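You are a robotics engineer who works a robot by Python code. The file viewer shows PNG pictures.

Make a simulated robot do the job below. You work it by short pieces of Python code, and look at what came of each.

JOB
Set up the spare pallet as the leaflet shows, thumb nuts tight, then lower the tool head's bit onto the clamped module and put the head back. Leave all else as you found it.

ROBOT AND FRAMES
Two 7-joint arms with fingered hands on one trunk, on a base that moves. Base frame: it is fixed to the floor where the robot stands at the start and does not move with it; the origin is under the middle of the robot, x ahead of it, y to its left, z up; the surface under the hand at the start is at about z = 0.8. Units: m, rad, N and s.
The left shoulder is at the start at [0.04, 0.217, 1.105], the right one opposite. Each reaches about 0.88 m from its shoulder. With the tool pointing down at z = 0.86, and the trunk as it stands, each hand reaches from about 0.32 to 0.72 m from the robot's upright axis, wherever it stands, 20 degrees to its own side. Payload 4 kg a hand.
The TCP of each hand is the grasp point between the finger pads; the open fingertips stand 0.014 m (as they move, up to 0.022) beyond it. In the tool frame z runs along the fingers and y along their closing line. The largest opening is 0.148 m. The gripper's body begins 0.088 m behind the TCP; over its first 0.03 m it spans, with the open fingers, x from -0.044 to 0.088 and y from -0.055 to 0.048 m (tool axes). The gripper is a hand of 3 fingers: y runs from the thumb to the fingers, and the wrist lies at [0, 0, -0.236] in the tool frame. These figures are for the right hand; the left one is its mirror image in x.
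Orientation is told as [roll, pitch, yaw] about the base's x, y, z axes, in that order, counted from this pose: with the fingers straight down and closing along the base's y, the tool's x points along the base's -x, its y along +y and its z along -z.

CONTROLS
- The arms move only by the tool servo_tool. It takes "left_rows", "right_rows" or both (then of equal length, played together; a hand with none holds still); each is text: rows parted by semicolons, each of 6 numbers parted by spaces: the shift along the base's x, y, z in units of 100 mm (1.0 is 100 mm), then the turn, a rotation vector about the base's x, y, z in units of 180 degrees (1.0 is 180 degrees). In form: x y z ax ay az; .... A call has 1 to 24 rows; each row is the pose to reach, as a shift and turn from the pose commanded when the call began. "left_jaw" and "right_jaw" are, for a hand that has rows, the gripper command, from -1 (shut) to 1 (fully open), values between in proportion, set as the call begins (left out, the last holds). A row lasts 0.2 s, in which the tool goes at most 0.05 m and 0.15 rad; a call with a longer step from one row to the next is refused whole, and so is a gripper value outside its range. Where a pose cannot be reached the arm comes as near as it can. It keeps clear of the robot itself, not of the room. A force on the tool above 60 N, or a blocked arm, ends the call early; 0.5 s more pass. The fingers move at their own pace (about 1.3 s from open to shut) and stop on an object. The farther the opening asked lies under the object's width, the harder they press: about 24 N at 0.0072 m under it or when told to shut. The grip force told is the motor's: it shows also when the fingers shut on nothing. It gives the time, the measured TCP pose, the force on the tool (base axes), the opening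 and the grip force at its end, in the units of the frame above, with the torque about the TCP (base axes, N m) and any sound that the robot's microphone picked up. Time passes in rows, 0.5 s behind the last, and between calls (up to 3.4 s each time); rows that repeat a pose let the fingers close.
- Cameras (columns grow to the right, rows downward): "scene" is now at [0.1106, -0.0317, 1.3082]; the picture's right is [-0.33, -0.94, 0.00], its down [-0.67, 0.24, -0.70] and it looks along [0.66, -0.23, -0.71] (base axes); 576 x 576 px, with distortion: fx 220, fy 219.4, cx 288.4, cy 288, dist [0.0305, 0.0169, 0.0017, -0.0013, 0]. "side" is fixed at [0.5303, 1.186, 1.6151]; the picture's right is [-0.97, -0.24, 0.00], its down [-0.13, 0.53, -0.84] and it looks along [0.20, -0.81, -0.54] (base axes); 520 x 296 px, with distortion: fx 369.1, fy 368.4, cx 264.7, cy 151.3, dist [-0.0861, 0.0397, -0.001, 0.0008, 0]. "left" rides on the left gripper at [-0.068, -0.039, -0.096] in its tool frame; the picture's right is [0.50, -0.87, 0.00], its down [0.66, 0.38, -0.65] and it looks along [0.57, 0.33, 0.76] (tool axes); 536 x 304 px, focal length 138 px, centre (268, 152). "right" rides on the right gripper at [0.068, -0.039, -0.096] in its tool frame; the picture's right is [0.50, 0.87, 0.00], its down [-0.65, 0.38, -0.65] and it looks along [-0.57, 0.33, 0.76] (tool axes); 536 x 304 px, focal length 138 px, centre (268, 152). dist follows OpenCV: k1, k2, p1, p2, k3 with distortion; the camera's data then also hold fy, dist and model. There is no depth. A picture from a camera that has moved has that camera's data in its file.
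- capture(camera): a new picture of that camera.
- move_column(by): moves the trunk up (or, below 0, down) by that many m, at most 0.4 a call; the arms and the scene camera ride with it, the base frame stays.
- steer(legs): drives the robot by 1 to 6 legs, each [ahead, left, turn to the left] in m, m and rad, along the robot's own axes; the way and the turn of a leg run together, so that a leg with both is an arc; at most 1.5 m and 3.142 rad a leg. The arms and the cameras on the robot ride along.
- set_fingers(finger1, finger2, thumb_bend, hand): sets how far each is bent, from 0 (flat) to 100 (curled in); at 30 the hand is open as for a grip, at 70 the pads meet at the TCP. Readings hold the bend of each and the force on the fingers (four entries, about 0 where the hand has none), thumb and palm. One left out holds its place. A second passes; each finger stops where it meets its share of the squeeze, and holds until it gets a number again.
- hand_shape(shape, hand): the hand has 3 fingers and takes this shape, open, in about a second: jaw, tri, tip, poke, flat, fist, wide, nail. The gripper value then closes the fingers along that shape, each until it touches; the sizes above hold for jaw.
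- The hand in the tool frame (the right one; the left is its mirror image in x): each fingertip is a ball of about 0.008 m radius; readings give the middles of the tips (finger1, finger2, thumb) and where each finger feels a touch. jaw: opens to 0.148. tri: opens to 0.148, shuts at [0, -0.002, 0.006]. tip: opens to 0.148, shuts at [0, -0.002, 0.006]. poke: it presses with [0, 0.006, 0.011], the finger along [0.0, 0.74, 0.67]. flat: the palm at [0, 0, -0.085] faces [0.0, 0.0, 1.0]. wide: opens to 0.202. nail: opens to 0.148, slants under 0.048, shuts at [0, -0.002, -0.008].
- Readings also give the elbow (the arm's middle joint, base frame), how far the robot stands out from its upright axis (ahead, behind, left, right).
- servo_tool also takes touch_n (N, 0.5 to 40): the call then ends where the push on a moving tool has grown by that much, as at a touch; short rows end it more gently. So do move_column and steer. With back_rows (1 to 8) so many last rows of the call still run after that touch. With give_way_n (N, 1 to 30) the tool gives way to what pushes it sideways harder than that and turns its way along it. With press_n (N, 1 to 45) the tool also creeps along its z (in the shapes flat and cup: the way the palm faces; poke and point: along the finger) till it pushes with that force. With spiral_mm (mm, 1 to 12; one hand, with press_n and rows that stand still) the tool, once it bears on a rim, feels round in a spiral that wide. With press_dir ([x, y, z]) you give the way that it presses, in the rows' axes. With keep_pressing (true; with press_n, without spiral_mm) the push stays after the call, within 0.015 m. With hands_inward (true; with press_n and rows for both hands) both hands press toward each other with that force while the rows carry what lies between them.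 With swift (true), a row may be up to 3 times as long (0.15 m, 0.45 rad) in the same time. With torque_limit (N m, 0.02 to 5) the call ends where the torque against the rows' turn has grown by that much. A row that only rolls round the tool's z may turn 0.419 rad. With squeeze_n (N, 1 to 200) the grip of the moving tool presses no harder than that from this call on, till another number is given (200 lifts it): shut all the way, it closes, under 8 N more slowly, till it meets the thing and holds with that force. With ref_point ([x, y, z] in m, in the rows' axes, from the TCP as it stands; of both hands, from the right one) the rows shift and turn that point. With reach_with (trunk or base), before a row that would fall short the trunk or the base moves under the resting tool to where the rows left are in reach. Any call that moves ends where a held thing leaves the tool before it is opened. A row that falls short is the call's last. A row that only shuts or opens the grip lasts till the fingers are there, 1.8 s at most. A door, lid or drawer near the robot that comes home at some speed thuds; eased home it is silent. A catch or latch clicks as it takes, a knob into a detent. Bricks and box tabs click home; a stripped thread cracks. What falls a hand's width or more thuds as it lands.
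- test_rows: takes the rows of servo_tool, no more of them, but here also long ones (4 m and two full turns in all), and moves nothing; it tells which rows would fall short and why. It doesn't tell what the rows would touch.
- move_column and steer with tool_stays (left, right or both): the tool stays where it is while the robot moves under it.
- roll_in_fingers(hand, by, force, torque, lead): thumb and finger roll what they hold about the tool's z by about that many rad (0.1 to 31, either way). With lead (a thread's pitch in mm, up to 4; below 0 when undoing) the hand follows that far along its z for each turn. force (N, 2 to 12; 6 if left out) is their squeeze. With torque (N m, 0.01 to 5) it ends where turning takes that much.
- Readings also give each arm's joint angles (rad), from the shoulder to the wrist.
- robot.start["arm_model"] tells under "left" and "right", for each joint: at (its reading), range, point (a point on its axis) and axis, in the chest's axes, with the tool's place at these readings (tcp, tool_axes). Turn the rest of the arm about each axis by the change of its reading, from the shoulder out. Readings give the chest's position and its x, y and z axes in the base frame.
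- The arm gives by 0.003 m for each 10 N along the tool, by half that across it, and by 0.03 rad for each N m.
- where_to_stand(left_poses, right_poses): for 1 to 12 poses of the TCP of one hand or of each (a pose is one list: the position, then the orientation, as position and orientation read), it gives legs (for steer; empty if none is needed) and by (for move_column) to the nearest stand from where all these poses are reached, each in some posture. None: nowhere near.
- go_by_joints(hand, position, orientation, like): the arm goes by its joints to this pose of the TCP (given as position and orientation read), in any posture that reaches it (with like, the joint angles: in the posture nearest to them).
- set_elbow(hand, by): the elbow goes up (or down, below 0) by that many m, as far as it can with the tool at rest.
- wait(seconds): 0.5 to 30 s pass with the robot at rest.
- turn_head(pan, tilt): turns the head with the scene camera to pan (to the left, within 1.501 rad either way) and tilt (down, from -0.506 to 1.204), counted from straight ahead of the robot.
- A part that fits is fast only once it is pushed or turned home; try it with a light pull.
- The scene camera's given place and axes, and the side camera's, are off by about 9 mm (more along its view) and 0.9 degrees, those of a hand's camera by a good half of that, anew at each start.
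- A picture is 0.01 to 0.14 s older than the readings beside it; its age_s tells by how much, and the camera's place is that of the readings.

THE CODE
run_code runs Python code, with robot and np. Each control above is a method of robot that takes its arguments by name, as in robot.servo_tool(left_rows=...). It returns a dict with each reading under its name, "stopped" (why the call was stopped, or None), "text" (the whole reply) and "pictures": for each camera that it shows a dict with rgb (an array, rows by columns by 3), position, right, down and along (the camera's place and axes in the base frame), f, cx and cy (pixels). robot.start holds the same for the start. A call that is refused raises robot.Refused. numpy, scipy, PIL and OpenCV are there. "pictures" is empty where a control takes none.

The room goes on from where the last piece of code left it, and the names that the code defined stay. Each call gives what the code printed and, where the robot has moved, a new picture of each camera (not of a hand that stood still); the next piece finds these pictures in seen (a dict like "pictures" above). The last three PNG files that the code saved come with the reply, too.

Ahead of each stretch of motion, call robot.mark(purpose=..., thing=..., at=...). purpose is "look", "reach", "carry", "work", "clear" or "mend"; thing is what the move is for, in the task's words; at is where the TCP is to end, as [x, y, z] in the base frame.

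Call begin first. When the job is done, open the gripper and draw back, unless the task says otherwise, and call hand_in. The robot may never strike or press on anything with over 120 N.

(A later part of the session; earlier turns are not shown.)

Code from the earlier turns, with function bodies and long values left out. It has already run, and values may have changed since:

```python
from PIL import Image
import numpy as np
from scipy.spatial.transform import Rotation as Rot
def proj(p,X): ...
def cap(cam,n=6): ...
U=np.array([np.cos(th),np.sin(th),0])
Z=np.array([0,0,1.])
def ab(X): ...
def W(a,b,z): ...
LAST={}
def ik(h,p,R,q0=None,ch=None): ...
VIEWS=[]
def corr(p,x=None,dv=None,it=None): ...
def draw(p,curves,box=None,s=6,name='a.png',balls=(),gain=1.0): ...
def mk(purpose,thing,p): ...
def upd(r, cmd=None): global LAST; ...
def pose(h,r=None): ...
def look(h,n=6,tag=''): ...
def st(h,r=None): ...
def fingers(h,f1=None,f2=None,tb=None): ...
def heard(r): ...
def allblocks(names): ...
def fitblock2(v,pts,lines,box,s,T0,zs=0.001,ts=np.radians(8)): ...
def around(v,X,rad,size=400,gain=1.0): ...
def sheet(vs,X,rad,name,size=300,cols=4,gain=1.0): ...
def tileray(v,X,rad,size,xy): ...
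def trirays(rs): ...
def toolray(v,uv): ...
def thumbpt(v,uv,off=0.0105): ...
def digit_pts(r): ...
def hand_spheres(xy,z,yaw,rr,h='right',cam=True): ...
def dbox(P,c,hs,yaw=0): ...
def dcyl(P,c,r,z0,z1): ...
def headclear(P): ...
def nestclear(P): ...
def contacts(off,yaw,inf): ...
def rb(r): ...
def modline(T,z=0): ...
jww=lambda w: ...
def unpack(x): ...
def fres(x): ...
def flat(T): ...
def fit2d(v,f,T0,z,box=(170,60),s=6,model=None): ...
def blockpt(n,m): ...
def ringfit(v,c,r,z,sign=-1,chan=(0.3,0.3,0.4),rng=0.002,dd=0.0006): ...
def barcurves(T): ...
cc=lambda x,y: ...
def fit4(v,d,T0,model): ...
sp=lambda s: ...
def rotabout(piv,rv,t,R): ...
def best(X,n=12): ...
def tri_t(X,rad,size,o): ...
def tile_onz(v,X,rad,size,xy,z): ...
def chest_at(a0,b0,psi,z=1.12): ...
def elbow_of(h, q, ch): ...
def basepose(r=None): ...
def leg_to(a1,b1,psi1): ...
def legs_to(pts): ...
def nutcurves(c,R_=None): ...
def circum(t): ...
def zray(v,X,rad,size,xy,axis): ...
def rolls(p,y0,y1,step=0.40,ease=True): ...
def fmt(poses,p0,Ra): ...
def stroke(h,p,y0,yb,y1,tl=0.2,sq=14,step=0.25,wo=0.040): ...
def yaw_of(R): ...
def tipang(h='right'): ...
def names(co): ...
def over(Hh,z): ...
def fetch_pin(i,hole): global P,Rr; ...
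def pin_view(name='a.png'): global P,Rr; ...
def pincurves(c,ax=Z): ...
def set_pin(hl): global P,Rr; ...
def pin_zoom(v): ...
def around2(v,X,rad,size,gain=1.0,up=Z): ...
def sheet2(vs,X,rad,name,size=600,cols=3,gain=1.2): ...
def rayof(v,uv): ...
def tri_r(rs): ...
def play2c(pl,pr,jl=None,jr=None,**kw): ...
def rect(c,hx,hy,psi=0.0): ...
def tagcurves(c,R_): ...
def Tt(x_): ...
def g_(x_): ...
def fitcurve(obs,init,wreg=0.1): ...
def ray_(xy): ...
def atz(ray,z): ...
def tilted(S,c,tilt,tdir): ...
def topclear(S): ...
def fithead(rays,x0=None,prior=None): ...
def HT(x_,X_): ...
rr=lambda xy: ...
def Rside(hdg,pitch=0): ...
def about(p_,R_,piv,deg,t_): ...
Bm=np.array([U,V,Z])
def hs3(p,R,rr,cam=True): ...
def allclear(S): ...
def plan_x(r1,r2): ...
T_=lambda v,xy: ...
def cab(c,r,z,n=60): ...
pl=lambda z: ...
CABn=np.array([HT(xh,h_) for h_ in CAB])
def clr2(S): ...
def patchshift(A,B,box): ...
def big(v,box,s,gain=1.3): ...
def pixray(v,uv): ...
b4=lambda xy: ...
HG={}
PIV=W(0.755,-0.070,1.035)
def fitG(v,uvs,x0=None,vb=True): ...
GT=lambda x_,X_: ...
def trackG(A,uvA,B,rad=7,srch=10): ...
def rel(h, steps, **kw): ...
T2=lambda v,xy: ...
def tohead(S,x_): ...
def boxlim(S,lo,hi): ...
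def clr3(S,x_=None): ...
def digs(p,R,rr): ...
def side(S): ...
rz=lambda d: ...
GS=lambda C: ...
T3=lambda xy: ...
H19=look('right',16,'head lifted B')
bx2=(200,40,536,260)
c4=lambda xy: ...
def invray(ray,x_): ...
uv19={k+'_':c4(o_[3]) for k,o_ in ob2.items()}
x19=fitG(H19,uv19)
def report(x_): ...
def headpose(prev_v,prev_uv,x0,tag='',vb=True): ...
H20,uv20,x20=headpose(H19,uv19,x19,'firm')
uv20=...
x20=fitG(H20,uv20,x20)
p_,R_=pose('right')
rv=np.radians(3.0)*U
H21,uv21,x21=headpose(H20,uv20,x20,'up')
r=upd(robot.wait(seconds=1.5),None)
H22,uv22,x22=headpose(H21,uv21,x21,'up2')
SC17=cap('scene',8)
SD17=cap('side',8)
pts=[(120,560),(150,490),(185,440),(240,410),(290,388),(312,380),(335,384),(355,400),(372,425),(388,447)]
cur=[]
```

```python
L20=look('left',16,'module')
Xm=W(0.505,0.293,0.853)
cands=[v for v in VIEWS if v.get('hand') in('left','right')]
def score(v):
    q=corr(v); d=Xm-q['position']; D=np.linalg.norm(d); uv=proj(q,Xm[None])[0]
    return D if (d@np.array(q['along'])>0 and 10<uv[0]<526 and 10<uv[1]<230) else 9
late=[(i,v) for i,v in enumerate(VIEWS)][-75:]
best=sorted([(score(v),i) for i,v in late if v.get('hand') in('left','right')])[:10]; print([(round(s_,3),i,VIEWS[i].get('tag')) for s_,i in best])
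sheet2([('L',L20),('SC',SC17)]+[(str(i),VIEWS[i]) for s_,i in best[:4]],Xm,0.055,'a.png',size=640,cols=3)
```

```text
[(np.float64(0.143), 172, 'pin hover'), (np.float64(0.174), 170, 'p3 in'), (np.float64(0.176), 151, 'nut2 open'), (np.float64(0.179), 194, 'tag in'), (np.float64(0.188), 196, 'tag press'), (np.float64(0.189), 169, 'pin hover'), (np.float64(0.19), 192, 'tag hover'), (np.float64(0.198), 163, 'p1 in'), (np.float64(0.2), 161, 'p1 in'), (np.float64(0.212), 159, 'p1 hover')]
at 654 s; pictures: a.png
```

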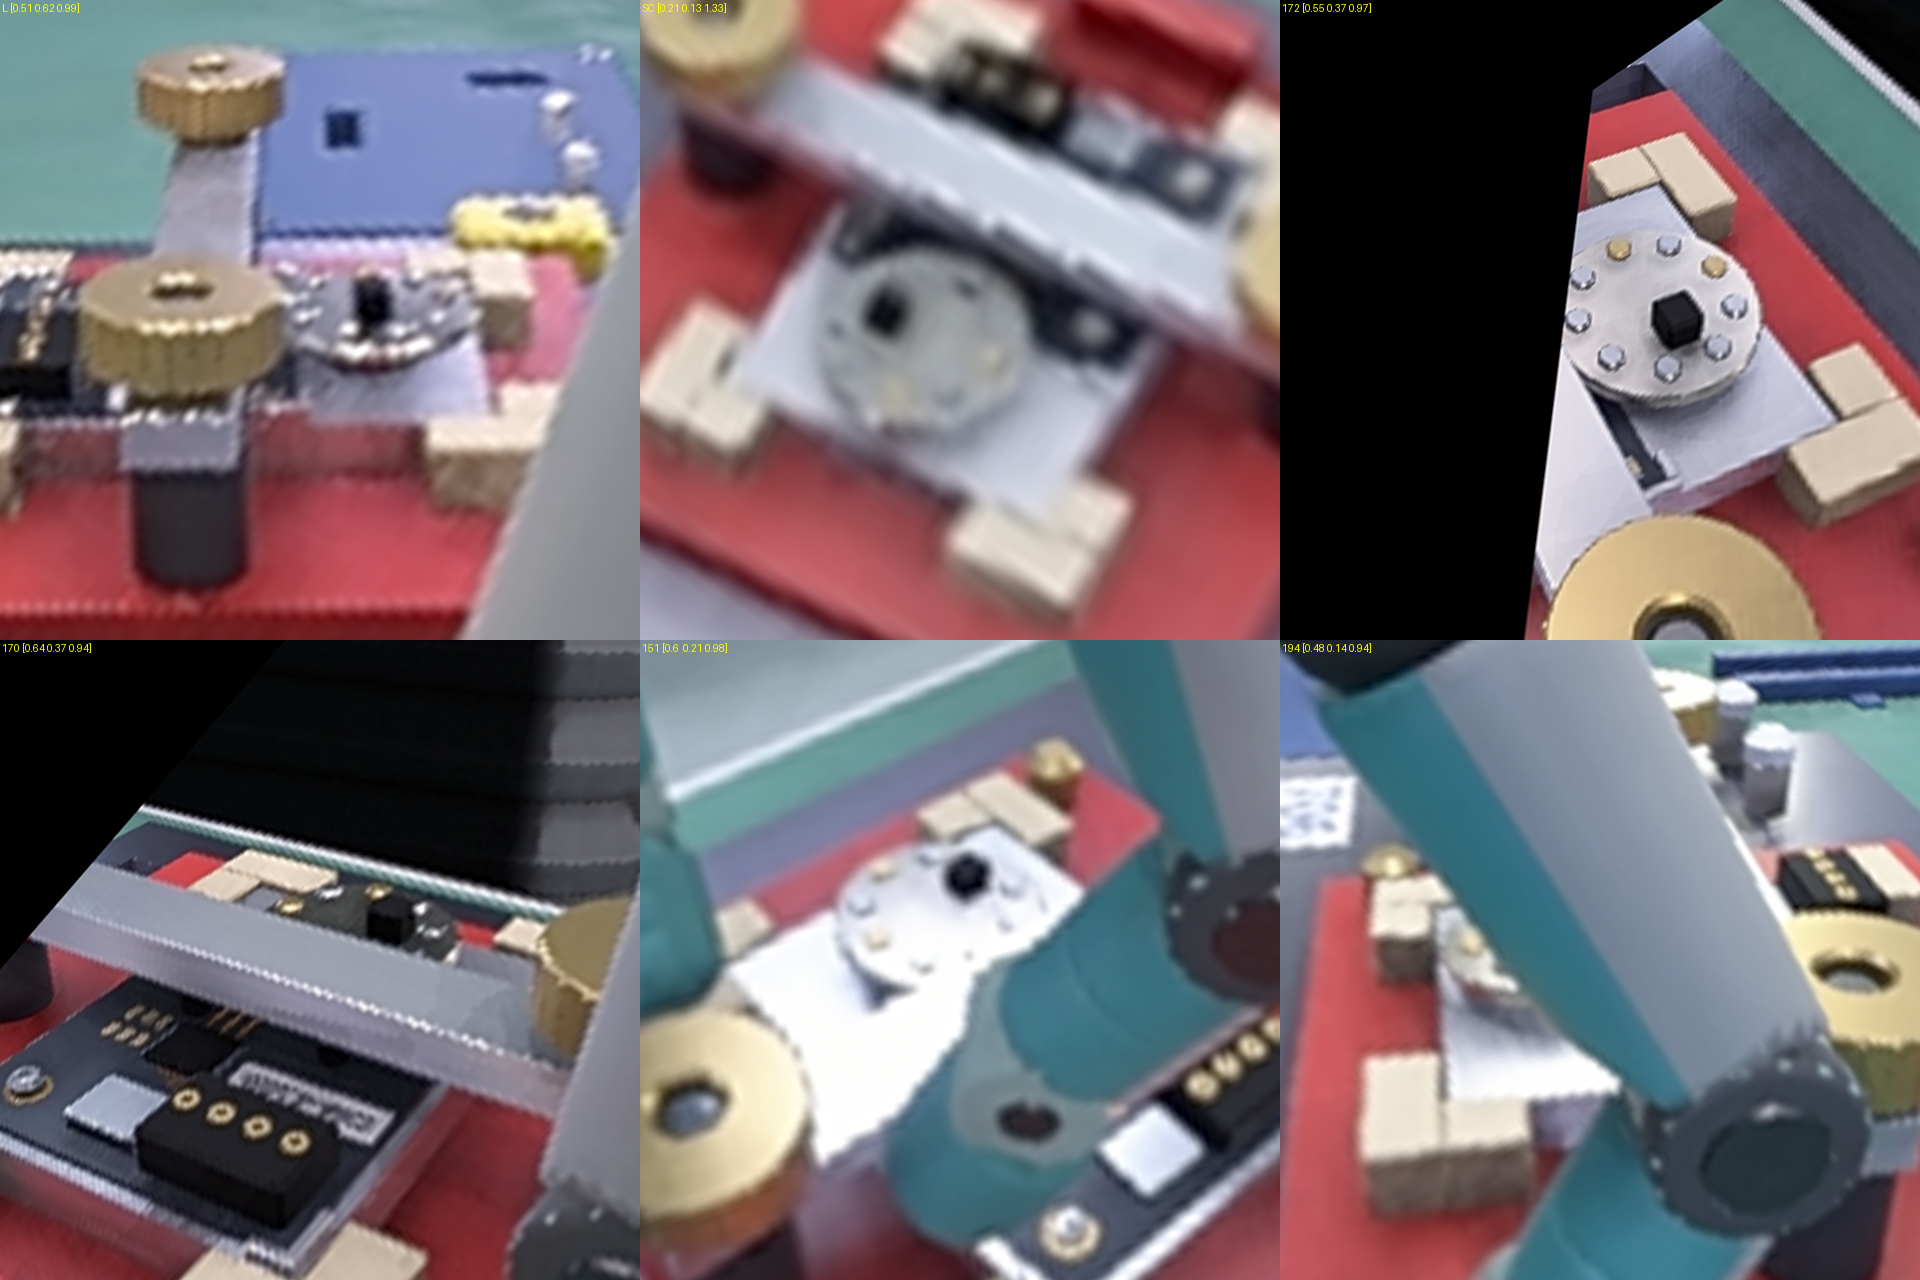

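```python
TGT=W(0.495,0.290,0.855)
def x2T(x_): Rm=Rot.from_rotvec(x_[3:]).as_matrix(); return Rm,PIV+x_[:3]-Rm@PIV
def T2x(Rm,t_): return np.r_[t_+Rm@PIV-PIV,Rot.from_matrix(Rm).as_rotvec()]
def carried(x_,P0,P1):
    Rm,t_=x2T(x_); D=P1[1]@P0[1].T; return T2x(D@Rm,P1[0]+D@(t_-P0[0]))
HP=np.vstack([cab((0.698,-0.077),0.054,0.857,24),cab((0.752,-0.062),0.05,0.853,24),[HG['bit_'],W(0.8145,-0.069,0.842),W(0.667,-0.005,0.89),W(0.667,-0.005,1.0),W(0.692,0.004,0.97),W(0.727,-0.005,0.89),W(0.636,-0.07,0.953),W(0.66,-0.05,0.9),W(0.774,-0.115,0.853),W(0.75,-0.115,0.853)],CABn[::4]])
def envclear(x_):
    S=np.c_[np.array([GT(x_,h_) for h_ in HP])@Bm.T,np.zeros(len(HP))]
    o=dict(stand=dcyl(S,(0.75,-0.064),0.052,0.8,0.853),nut1=dcyl(S,(0.524,0.236),0.015,0.8,0.882),nut2=dcyl(S,(0.525,0.351),0.015,0.8,0.882),bar=boxlim(S,[0.516,0.22,0.8],[0.534,0.366,0.868]),pallet=boxlim(S,[0.42,0.186,0.8],[0.62,0.477,0.853]),trunk=boxlim(S,[0,-0.02,0.5],[0.345,0.3,1.0]))
    return {k:round(float(v)*1000) for k,v in o.items()}
mj=lambda s:(lambda u:u**3*(10-15*u+6*u*u))(np.clip(s,0,1)); sm=lambda s:0.5-0.5*np.cos(np.pi*np.clip(s,0,1))
P0=tuple(v_.copy() for v_ in pose('right'))
fixr=Rot.from_rotvec(W(np.radians(-0.3),np.radians(1.6),0)).as_matrix()
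Rend=rz(76)@fixr@P0[1]; bt=P0[1].T@(GT(x22,HG['bit_'])-P0[0]); pend=TGT+0.030*Z-Rend@bt; print(ab(pend),bt)
N=24; steps=[]; q=np.array(LAST['right_joint angles']); ztop=P0[0][2]+0.068
for k in range(1,N+1):
    s=k/N; h_=sm((s-0.10)/0.84); p=P0[0]+(pend-P0[0])*h_; p[2]=P0[0][2]+(ztop-P0[0][2])*sm(s/0.36)+(pend[2]-ztop)*sm((s-0.76)/0.24)
    R=rz(76*h_)@Rot.from_rotvec(Rot.from_matrix(fixr).as_rotvec()*sm(s/0.5)).as_matrix()@P0[1]
    steps.append((p-P0[0],Rot.from_matrix(R@P0[1].T).as_rotvec())); xk=carried(x22,P0,(p,R)); c=envclear(xk); kk=min(c,key=c.get)
    q,e1,e2=ik('right',p,R,q0=q); print(k,ab(p),'bit',ab(GT(xk,HG['bit_'])),kk,c[kk],'trunk',c['trunk'],q.round(2),round(e1,4))
rows='; '.join(' '.join('%.5f'%v_ for v_ in np.r_[d*10,rv/np.pi]) for d,rv in steps); print(robot.test_rows(right_rows=rows)['text'])
xk=carried(x22,P0,(pend-0.03*Z,Rend)); print(envclear(xk))
```

```text
[0.4723 0.2086 1.1102] [0.09101419 0.22263145 0.00354777]
1 [ 0.7578 -0.0925  1.0698] bit [ 0.8484 -0.0937  0.8469] stand 23 trunk 303 [ 1.19  0.9  -0.89  0.81 -0.95  1.75 -2.01] 0.0
2 [ 0.7578 -0.0925  1.0761] bit [ 0.8481 -0.0938  0.8532] stand 30 trunk 303 [ 1.2   0.9  -0.89  0.82 -0.96  1.75 -2.  ] 0.0
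3 [ 0.7572 -0.0919  1.0858] bit [ 0.847  -0.093   0.8627] stand 39 trunk 302 [ 1.22  0.9  -0.89  0.83 -0.96  1.75 -1.97] 0.0
4 [ 0.7534 -0.0879  1.0976] bit [ 0.8426 -0.0875  0.8742] stand 47 trunk 297 [ 1.24  0.91 -0.89  0.85 -0.96  1.75 -1.94] 0.0
5 [ 0.7463 -0.0803  1.1099] bit [ 0.8346 -0.0772  0.8862] stand 47 trunk 289 [ 1.26  0.91 -0.9   0.87 -0.96  1.76 -1.92] 0.0
6 [ 0.7359 -0.0694  1.121 ] bit [ 0.8233 -0.0623  0.897 ] stand 49 trunk 279 [ 1.27  0.9  -0.9   0.9  -0.97  1.78 -1.89] 0.0
7 [ 0.7227 -0.0555  1.1297] bit [ 0.8086 -0.0433  0.9053] stand 53 trunk 265 [ 1.29  0.9  -0.91  0.94 -0.97  1.8  -1.88] 0.0
8 [ 0.7068 -0.0387  1.1346] bit [ 0.7909 -0.0205  0.91  ] stand 58 trunk 250 [ 1.29  0.88 -0.92  0.98 -0.97  1.83 -1.87] 0.0
9 [ 0.6887 -0.0197  1.1355] bit [0.7704 0.0052 0.9107] stand 61 trunk 233 [ 1.29  0.87 -0.92  1.03 -0.97  1.86 -1.87] 0.0
10 [0.6689 0.0013 1.1355] bit [0.7475 0.0333 0.9105] stand 73 trunk 215 [ 1.29  0.84 -0.93  1.08 -0.96  1.89 -1.88] 0.0
11 [0.6477 0.0236 1.1355] bit [0.7226 0.063  0.9104] stand 97 trunk 191 [ 1.29  0.81 -0.95  1.13 -0.96  1.92 -1.88] 0.0
12 [0.6257 0.0468 1.1355] bit [0.6961 0.0935 0.9103] stand 118 trunk 167 [ 1.29  0.77 -0.96  1.17 -0.96  1.94 -1.88] 0.0
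13 [0.6035 0.0702 1.1355] bit [0.6687 0.124  0.9103] pallet 98 trunk 144 [ 1.29  0.72 -0.97  1.21 -0.96  1.97 -1.89] 0.0
14 [0.5816 0.0934 1.1355] bit [0.641  0.1535 0.9103] pallet 69 trunk 123 [ 1.3   0.67 -0.99  1.24 -0.97  1.99 -1.89] 0.0
15 [0.5604 0.1157 1.1355] bit [0.6136 0.1813 0.9103] pallet 58 trunk 103 [ 1.31  0.61 -1.    1.27 -0.97  2.01 -1.89] 0.0
16 [0.5406 0.1366 1.1355] bit [0.5876 0.2068 0.9103] pallet 57 trunk 86 [ 1.31  0.55 -1.02  1.29 -0.97  2.03 -1.9 ] 0.0
17 [0.5226 0.1556 1.1355] bit [0.5635 0.2295 0.9103] nut1 38 trunk 71 [ 1.32  0.5  -1.04  1.29 -0.98  2.05 -1.91] 0.0
18 [0.5068 0.1722 1.1355] bit [0.5423 0.2489 0.9103] nut1 29 trunk 58 [ 1.33  0.44 -1.05  1.3  -0.98  2.07 -1.92] 0.0
19 [0.4937 0.1861 1.1345] bit [0.5244 0.2648 0.9093] nut1 31 trunk 48 [ 1.33  0.39 -1.07  1.29 -0.99  2.09 -1.93] 0.0
20 [0.4835 0.1968 1.1301] bit [0.5104 0.2769 0.9049] nut1 36 trunk 41 [ 1.33  0.35 -1.08  1.29 -1.    2.11 -1.95] 0.0
21 [0.4765 0.2042 1.1237] bit [0.5008 0.2851 0.8985] bar 34 trunk 36 [ 1.32  0.33 -1.1   1.28 -1.02  2.13 -1.97] 0.0
22 [0.4728 0.2081 1.117 ] bit [0.4957 0.2894 0.8918] bar 31 trunk 33 [ 1.32  0.31 -1.11  1.28 -1.03  2.14 -1.99] 0.0
23 [0.4723 0.2086 1.1121] bit [0.495  0.29   0.8868] bar 28 trunk 33 [ 1.31  0.31 -1.11  1.28 -1.04  2.14 -2.  ] 0.0
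24 [0.4723 0.2086 1.1102] bit [0.495 0.29  0.885] bar 27 trunk 33 [ 1.31  0.31 -1.11  1.28 -1.04  2.14 -2.01] 0.0
every row is in reach
right fingertips at the last pose, as now bent (base frame): [[0.509, 0.077, 1.093], [0.501, 0.066, 1.094], [0.509, 0.071, 1.145]]
{'stand': 264, 'nut1': 9, 'nut2': 53, 'bar': 21, 'pallet': 2, 'trunk': 31}
at 654 s; pictures: scene, side
```

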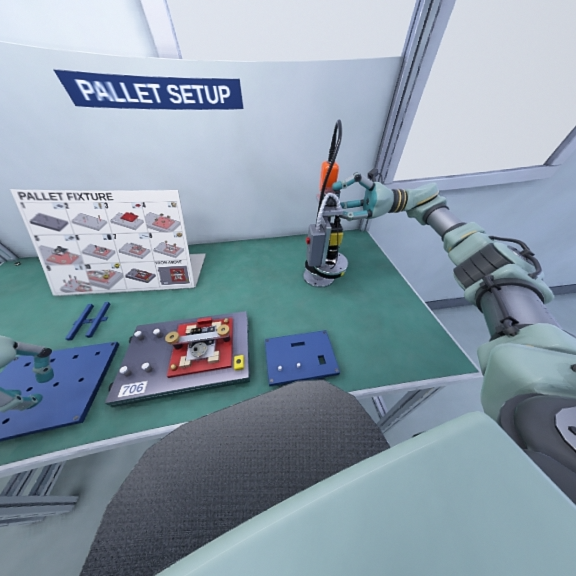

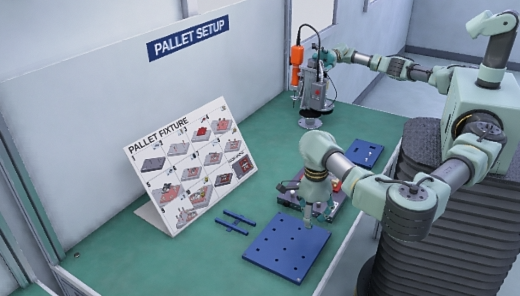

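```python
YAW=73
Rend=rz(YAW)@fixr@P0[1]; pend=TGT+0.030*Z-Rend@bt; steps=[]
for k in range(1,N+1):
    s=k/N; h_=sm((s-0.10)/0.84); p=P0[0]+(pend-P0[0])*h_; p[2]=P0[0][2]+(ztop-P0[0][2])*sm(s/0.36)+(pend[2]-ztop)*sm((s-0.76)/0.24)
    R=rz(YAW*h_)@Rot.from_rotvec(Rot.from_matrix(fixr).as_rotvec()*sm(s/0.5)).as_matrix()@P0[1]
    steps.append((p-P0[0],Rot.from_matrix(R@P0[1].T).as_rotvec()))
mk('carry','tool head',pend)
r=rel('right',steps); st('right',r); heard(r); print(r['right_fingertips'],r['right_bend'])
H23,uv23,x23=headpose(H22,uv22,carried(x22,P0,pose('right')),'over module'); print(envclear(x23))
L21=look('left',16,'bit hover'); SC18=cap('scene',12); SC18['hand']='scene'; SD18=cap('side',12); SD18['hand']='side'
sheet2([('L',L21),('SC',SC18),('R',H23),('SD',SD18)],W(0.495,0.285,0.875),0.06,'a.png',size=750,cols=2)
```

```text
right abz [0.468  0.2103 1.1093] rpy [ -91.29   -1.65 -114.47] F [ -0.9  -0.2 -18.7] M [-0.07 -0.28  0.01] w 0.0374 g 22.7 ff [16.6, 16.2, 0.1, 0.1, 12.7, 0.0] q7 -1.89 t 659.7 | None
[[0.0066, 0.0167, 0.0081], [-0.0072, 0.0167, 0.0086], [0.0003, -0.0355, 0.005]] [65.0, 65.0, 54.0]
g2_ 0.0 -1.0 0.9; red_ 0.5 -0.75 0.95; g1_ 0.25 -1.0 0.88; dscr_ 1.0 -1.25 0.91; bit_ 3.0 -1.75 0.6; pBRt_ 0.5 -0.25 0.83; pFRt_ -12.0 -9.0 0.79; mnt_ 0.75 -6.0 0.44; lowF_ 1.25 -0.5 0.96; 
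shift mm [-292.5  281.9   64.5] rot deg abz [ 1.86  0.41 71.96] rms 0.31
bit [0.4918 0.293  0.8844] foot [0.4497 0.2152 0.9177] knob [0.4536 0.2113 1.1397]
tips in head frame [[0.7622, -0.0681, 1.028], [0.7485, -0.0662, 1.0285], [0.7575, -0.0705, 1.0804]]
{'stand': 278, 'nut1': 36, 'nut2': 52, 'bar': 29, 'pallet': 31, 'trunk': 25}
at 660 s; pictures: scene, right, side, a.png
```

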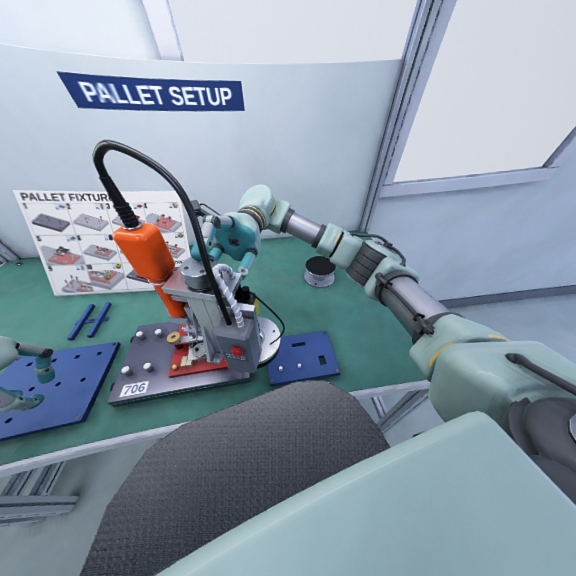

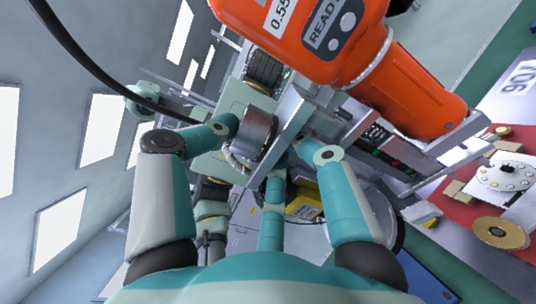

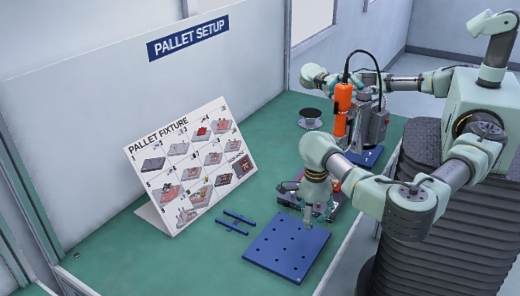

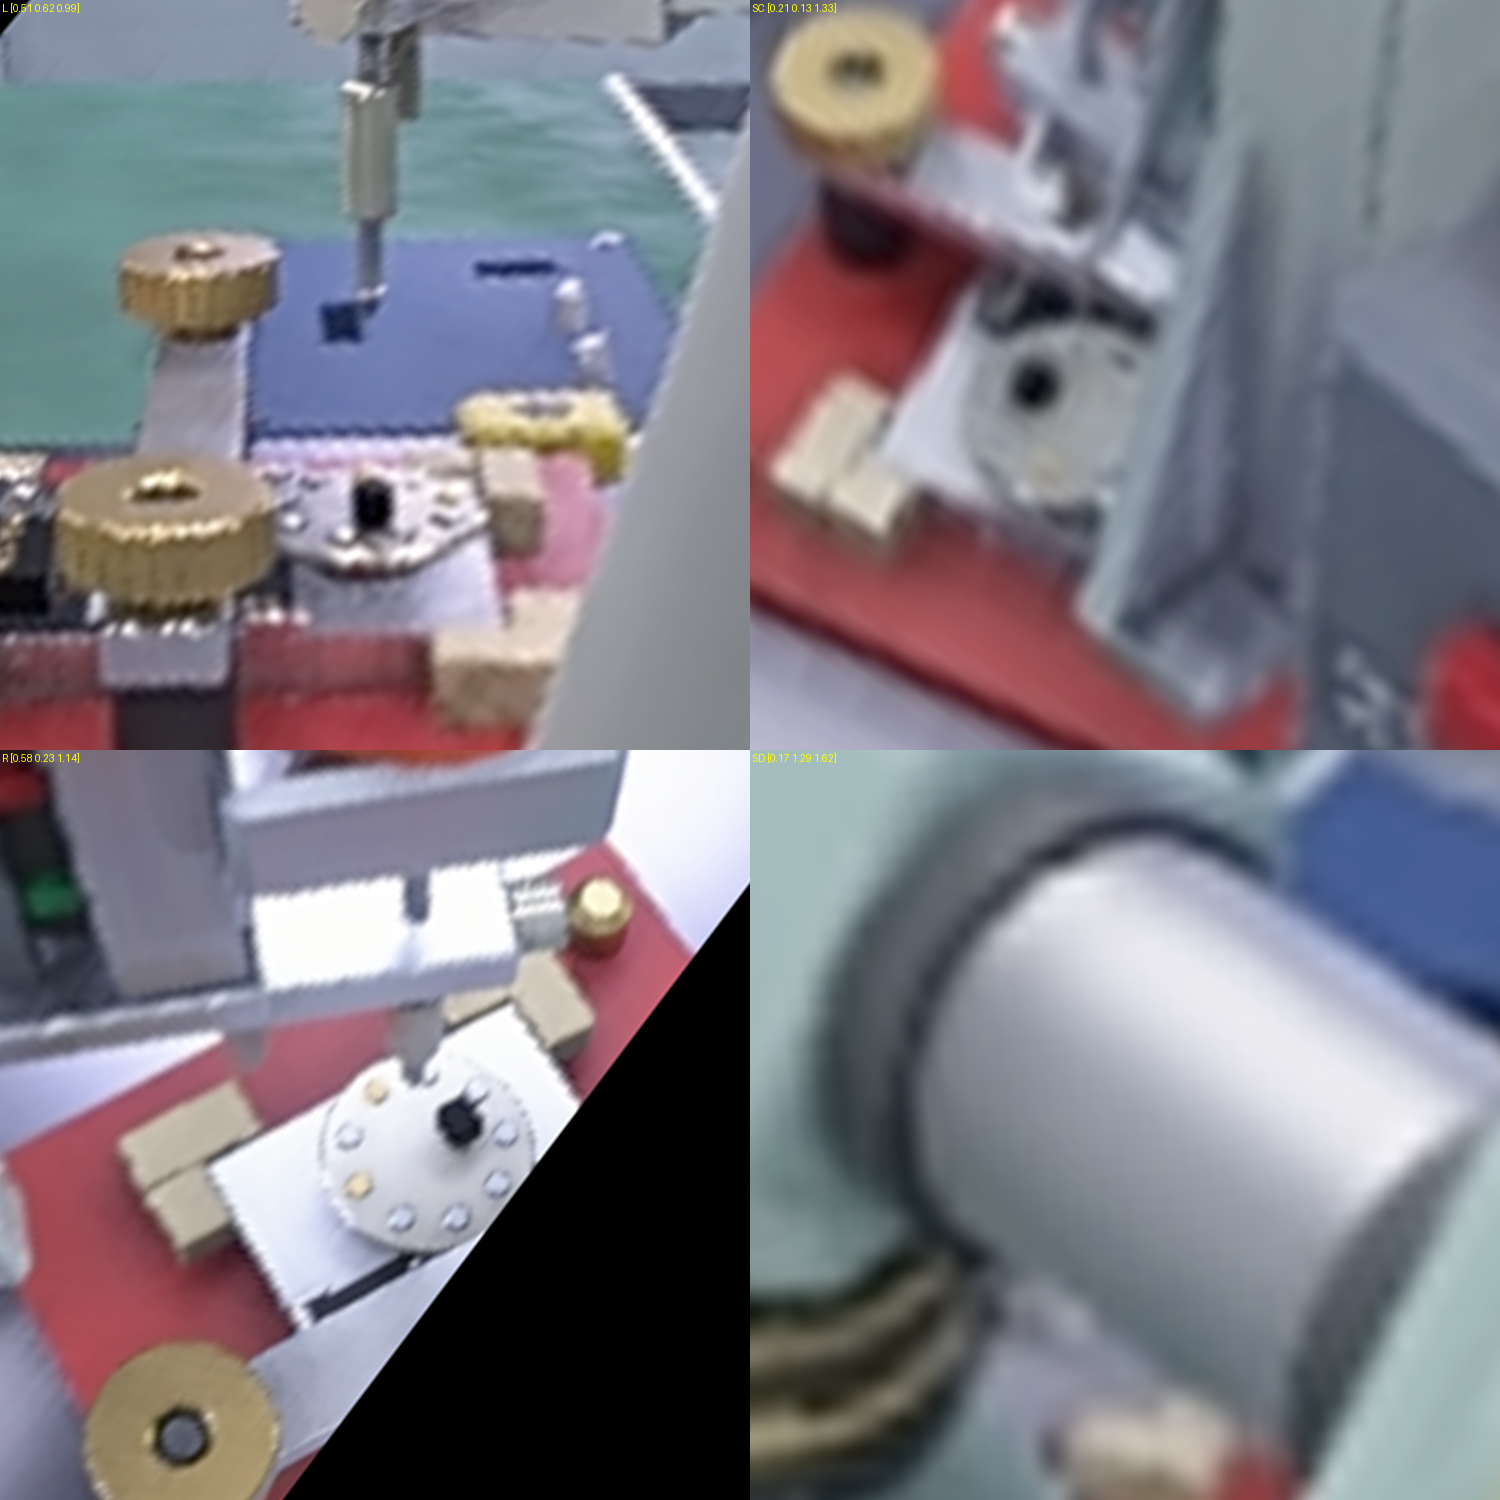

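```python
X4=W(0.495,0.285,0.875); T4=lambda v,xy: tileray(v,X4,0.06,750,xy)
tipw=tri_r([T4(L21,(370,318)),T4(H23,(416,1086))]); disc=tri_r([T4(L21,(375,508)),T4(H23,(429,1150))]); shaft=tri_r([T4(L21,(372,485)),T4(H23,(460,1116))])
tri_r([T4(L21,(200,250)),T4(H23,(182,1437))])
print('tip-disc',ab(tipw-disc),'shaft-disc',ab(shaft-disc))
```

```text
[0.4963 0.2915 0.8864] [0.3, 0.3]
[0.4962 0.2945 0.8556] [0.9, 0.9]
[0.4964 0.3007 0.8621] [0.2, 0.2]
[0.5246 0.2344 0.882 ] [0.6, 0.6]
tip-disc [ 0.0001 -0.003   0.0308] shaft-disc [0.0001 0.0062 0.0066]
at 660 s; pictures: none, as the robot has not moved
```

```python
PH=tuple(v_.copy() for v_ in pose('right')); mk('work','bit onto the module',PH[0]+W(0,-0.0015,-0.032))
zs=[0.002,0.006,0.011,0.016,0.020,0.0235,0.026,0.028,0.0295,0.031,0.032,0.033,0.034,0.035,0.036,0.037]
r=rel('right',[(W(0,-0.0015*min(1,z_/0.016),-z_),np.zeros(3)) for z_ in zs],touch_n=3.0); st('right',r); heard(r); print(r['right_fingertips'],r['right_bend'],r.get('right_mean force'))
H24=look('right',12,'bit down'); L22=look('left',16,'bit down'); SC19=cap('scene',12); SC19['hand']='scene'
sheet2([('L',L22),('SC',SC19),('R',H24),('L0',L21)],W(0.495,0.285,0.865),0.05,'a.png',size=750,cols=2)
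print(ab(pose('right')[0]-PH[0]))
```

```text
right abz [0.4676 0.2092 1.0875] rpy [ -91.51   -1.67 -114.39] F [ -0.7  -0.5 -14.9] M [-0.01 -0.33  0.  ] w 0.0373 g 22.6 ff [15.3, 15.7, 0.0, 0.0, 14.6, 0.1] q7 -1.951 t 661.9 | stopped in row 8 (right hand): the force on the tool changed by as much as was asked; the commanded pose now lies on the row's line, as far along as the tool got
  >> stopped in row 8 (right hand): the force on the tool changed by as much as was asked; the commanded pose now lies on the row's line, as far along as the tool got
[[0.0066, 0.0167, 0.0081], [-0.0072, 0.0167, 0.0086], [0.0003, -0.0355, 0.005]] [65.0, 65.0, 54.0] None
[-0.0004 -0.0011 -0.0218]
at 662 s; pictures: scene, right, side, a.png
```

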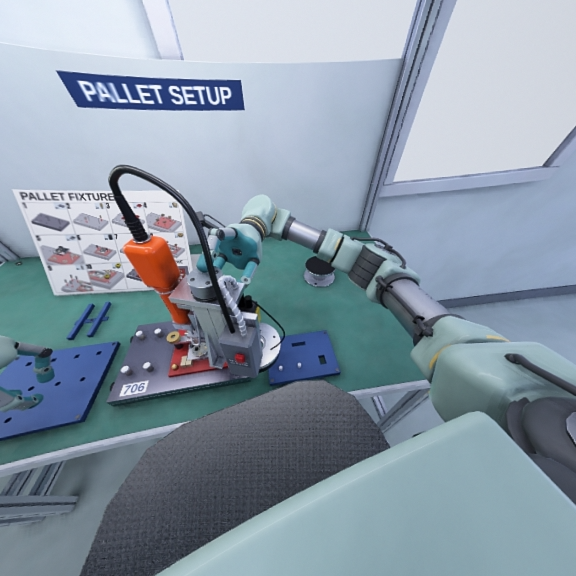

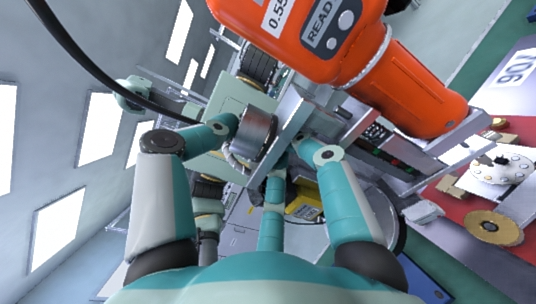

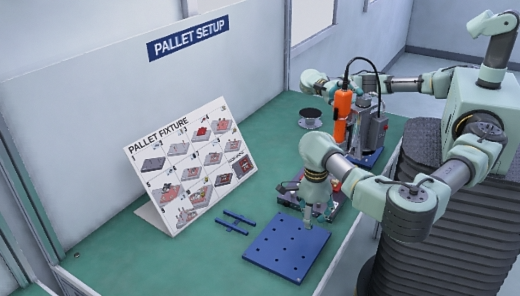

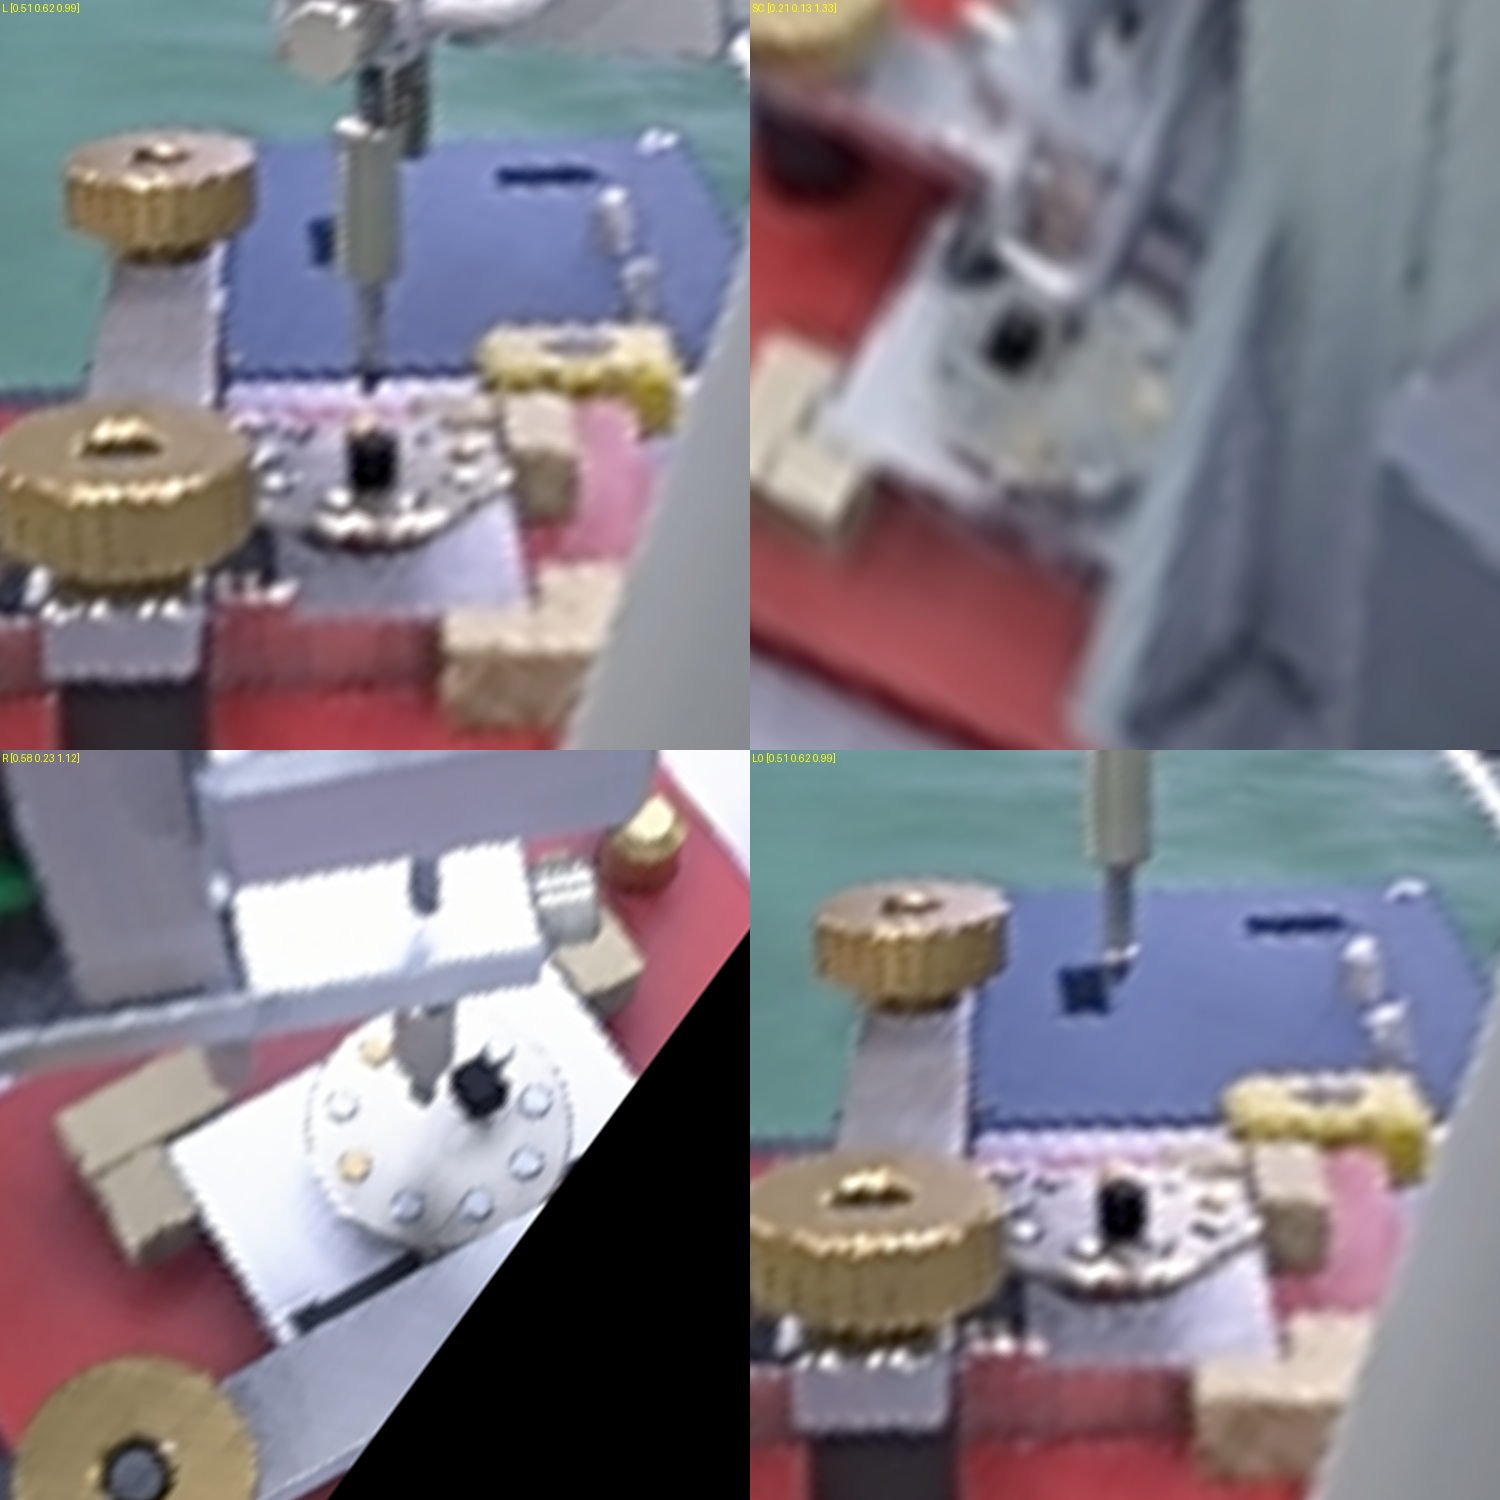

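```python
r=upd(robot.wait(seconds=0.6),None); st('right',r); print(r.get('right_mean force'))
L23=look('left',16,'bit near'); H25=look('right',12,'bit near')
sheet2([('L',L23),('R',H25)],W(0.48,0.24,0.89),0.12,'a.png',size=950,cols=2)
```

```text
right abz [0.4675 0.2092 1.0875] rpy [ -91.47   -1.67 -114.39] F [  0.3  -1.  -16.2] M [-0.03 -0.3  -0.01] w 0.0373 g 22.9 ff [15.4, 15.9, 0.1, 0.0, 14.4, 0.1] q7 -1.951 t 662.5 | None
[-0.89, -0.99, -15.53]
at 662 s; pictures: scene, side, a.png
```

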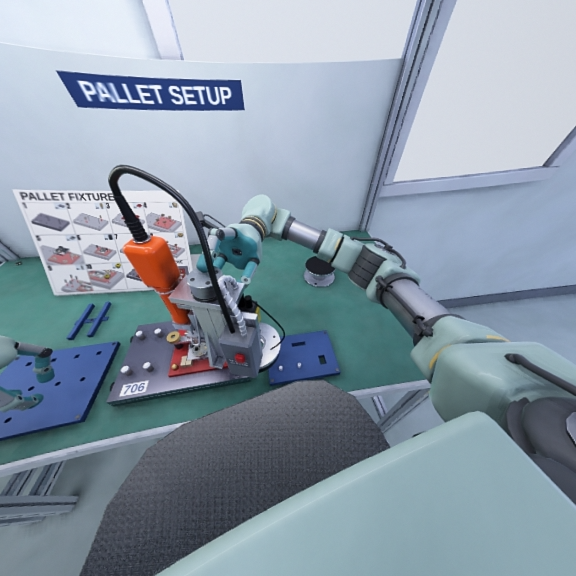

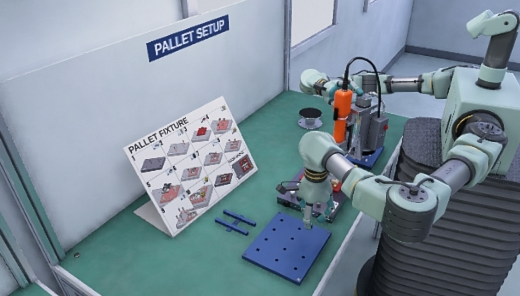

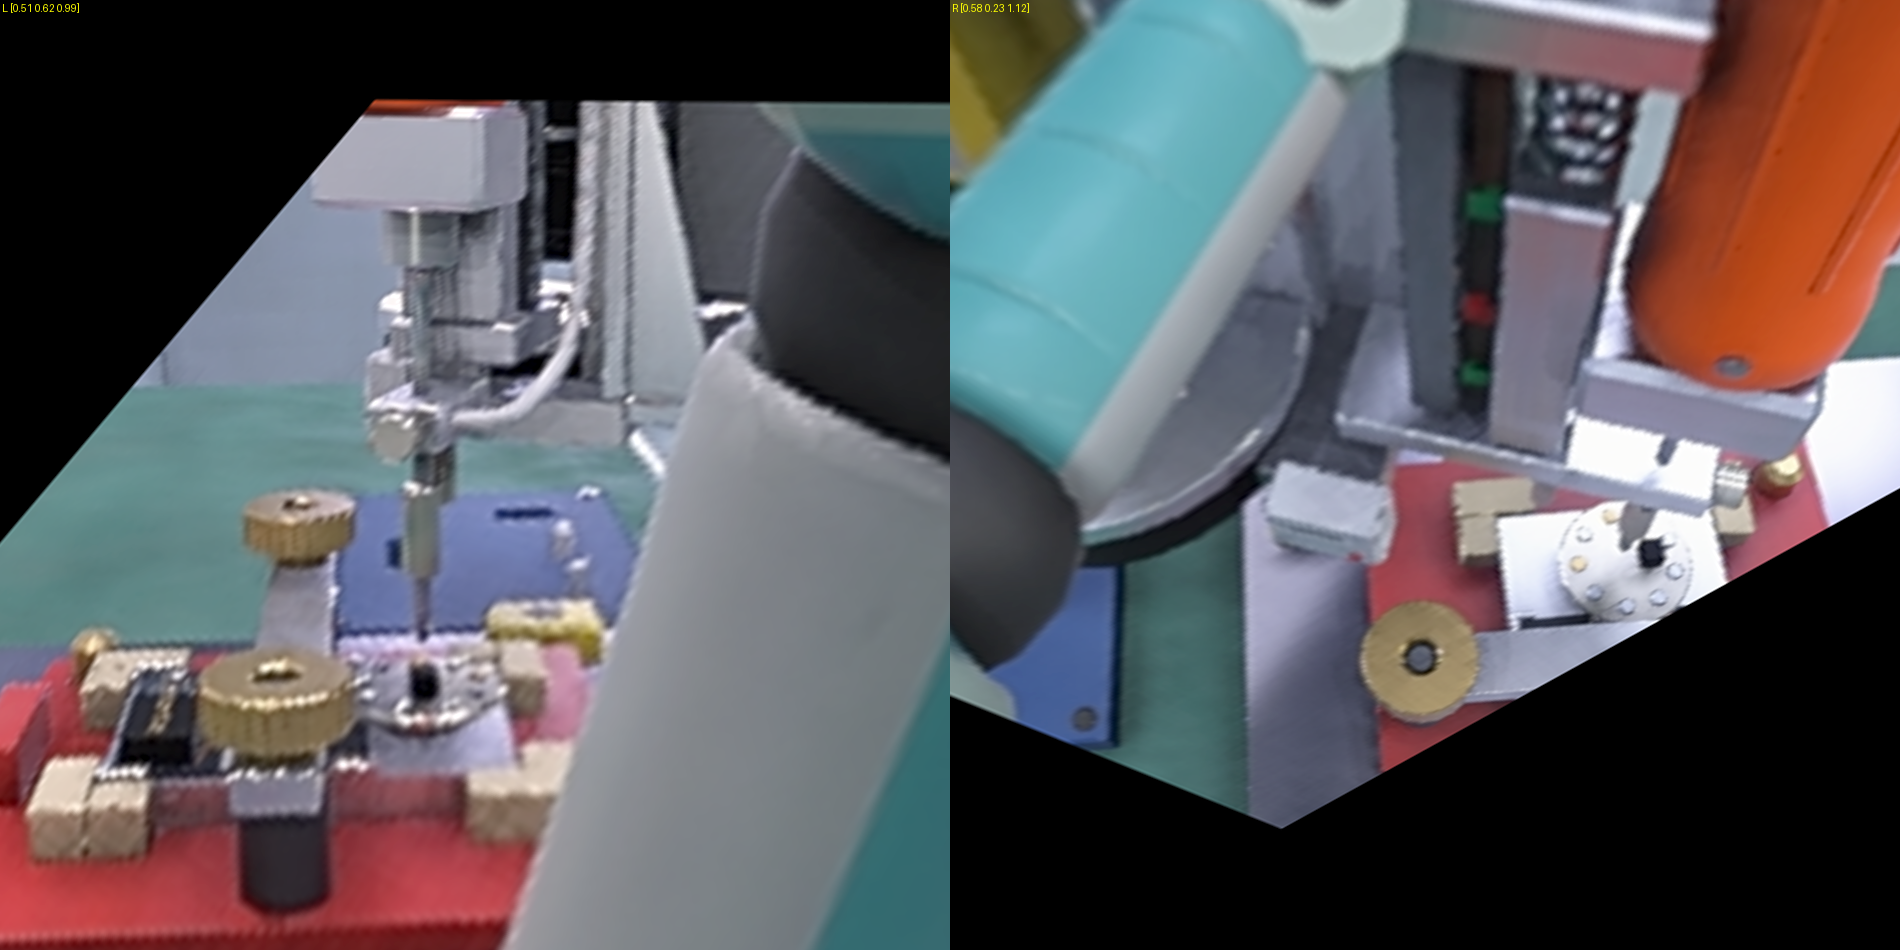

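```python
def wrench(n=12):
    Fs=[];Ms=[]
    for i in range(n):
        r_=robot.capture(camera='side'); 
        if 'right_force' in r_: Fs.append(r_['right_force']); Ms.append(r_['right_moment'])
    return (ab(np.mean(Fs,0)),ab(np.mean(Ms,0)),np.std(Fs,0).round(2)) if Fs else None
print(wrench())
X5=W(0.495,0.285,0.865); T5=lambda v,xy: tileray(v,X5,0.05,750,xy)
tri_r([T5(L22,(370,394)),T5(H24,(424,1104))])
r=rel('right',[(-z_*Z,np.zeros(3)) for z_ in [0.0006,0.0012,0.0018,0.0024,0.003,0.003,0.003,0.003,0.003]],touch_n=3.5); st('right',r); heard(r); print(r.get('right_mean force'))
print(wrench())
L24=look('left',16,'bit near2'); H26=look('right',12,'bit near2')
sheet2([('L',L24),('L0',L23),('R',H26),('R0',H25)],X5,0.05,'a.png',size=750,cols=2)
```

```text
None
[0.4959 0.2922 0.8649] [0.0, 0.0]
right abz [0.4669 0.2086 1.0858] rpy [ -91.49   -1.56 -114.43] F [ -1.3  -1.7 -13.1] M [ 0.   -0.33 -0.01] w 0.0373 g 22.3 ff [14.4, 15.2, 0.1, 0.0, 15.6, 0.0] q7 -1.957 t 664.5 | None
[-1.31, -1.22, -13.0]
None
at 664 s; pictures: scene, side, a.png
```

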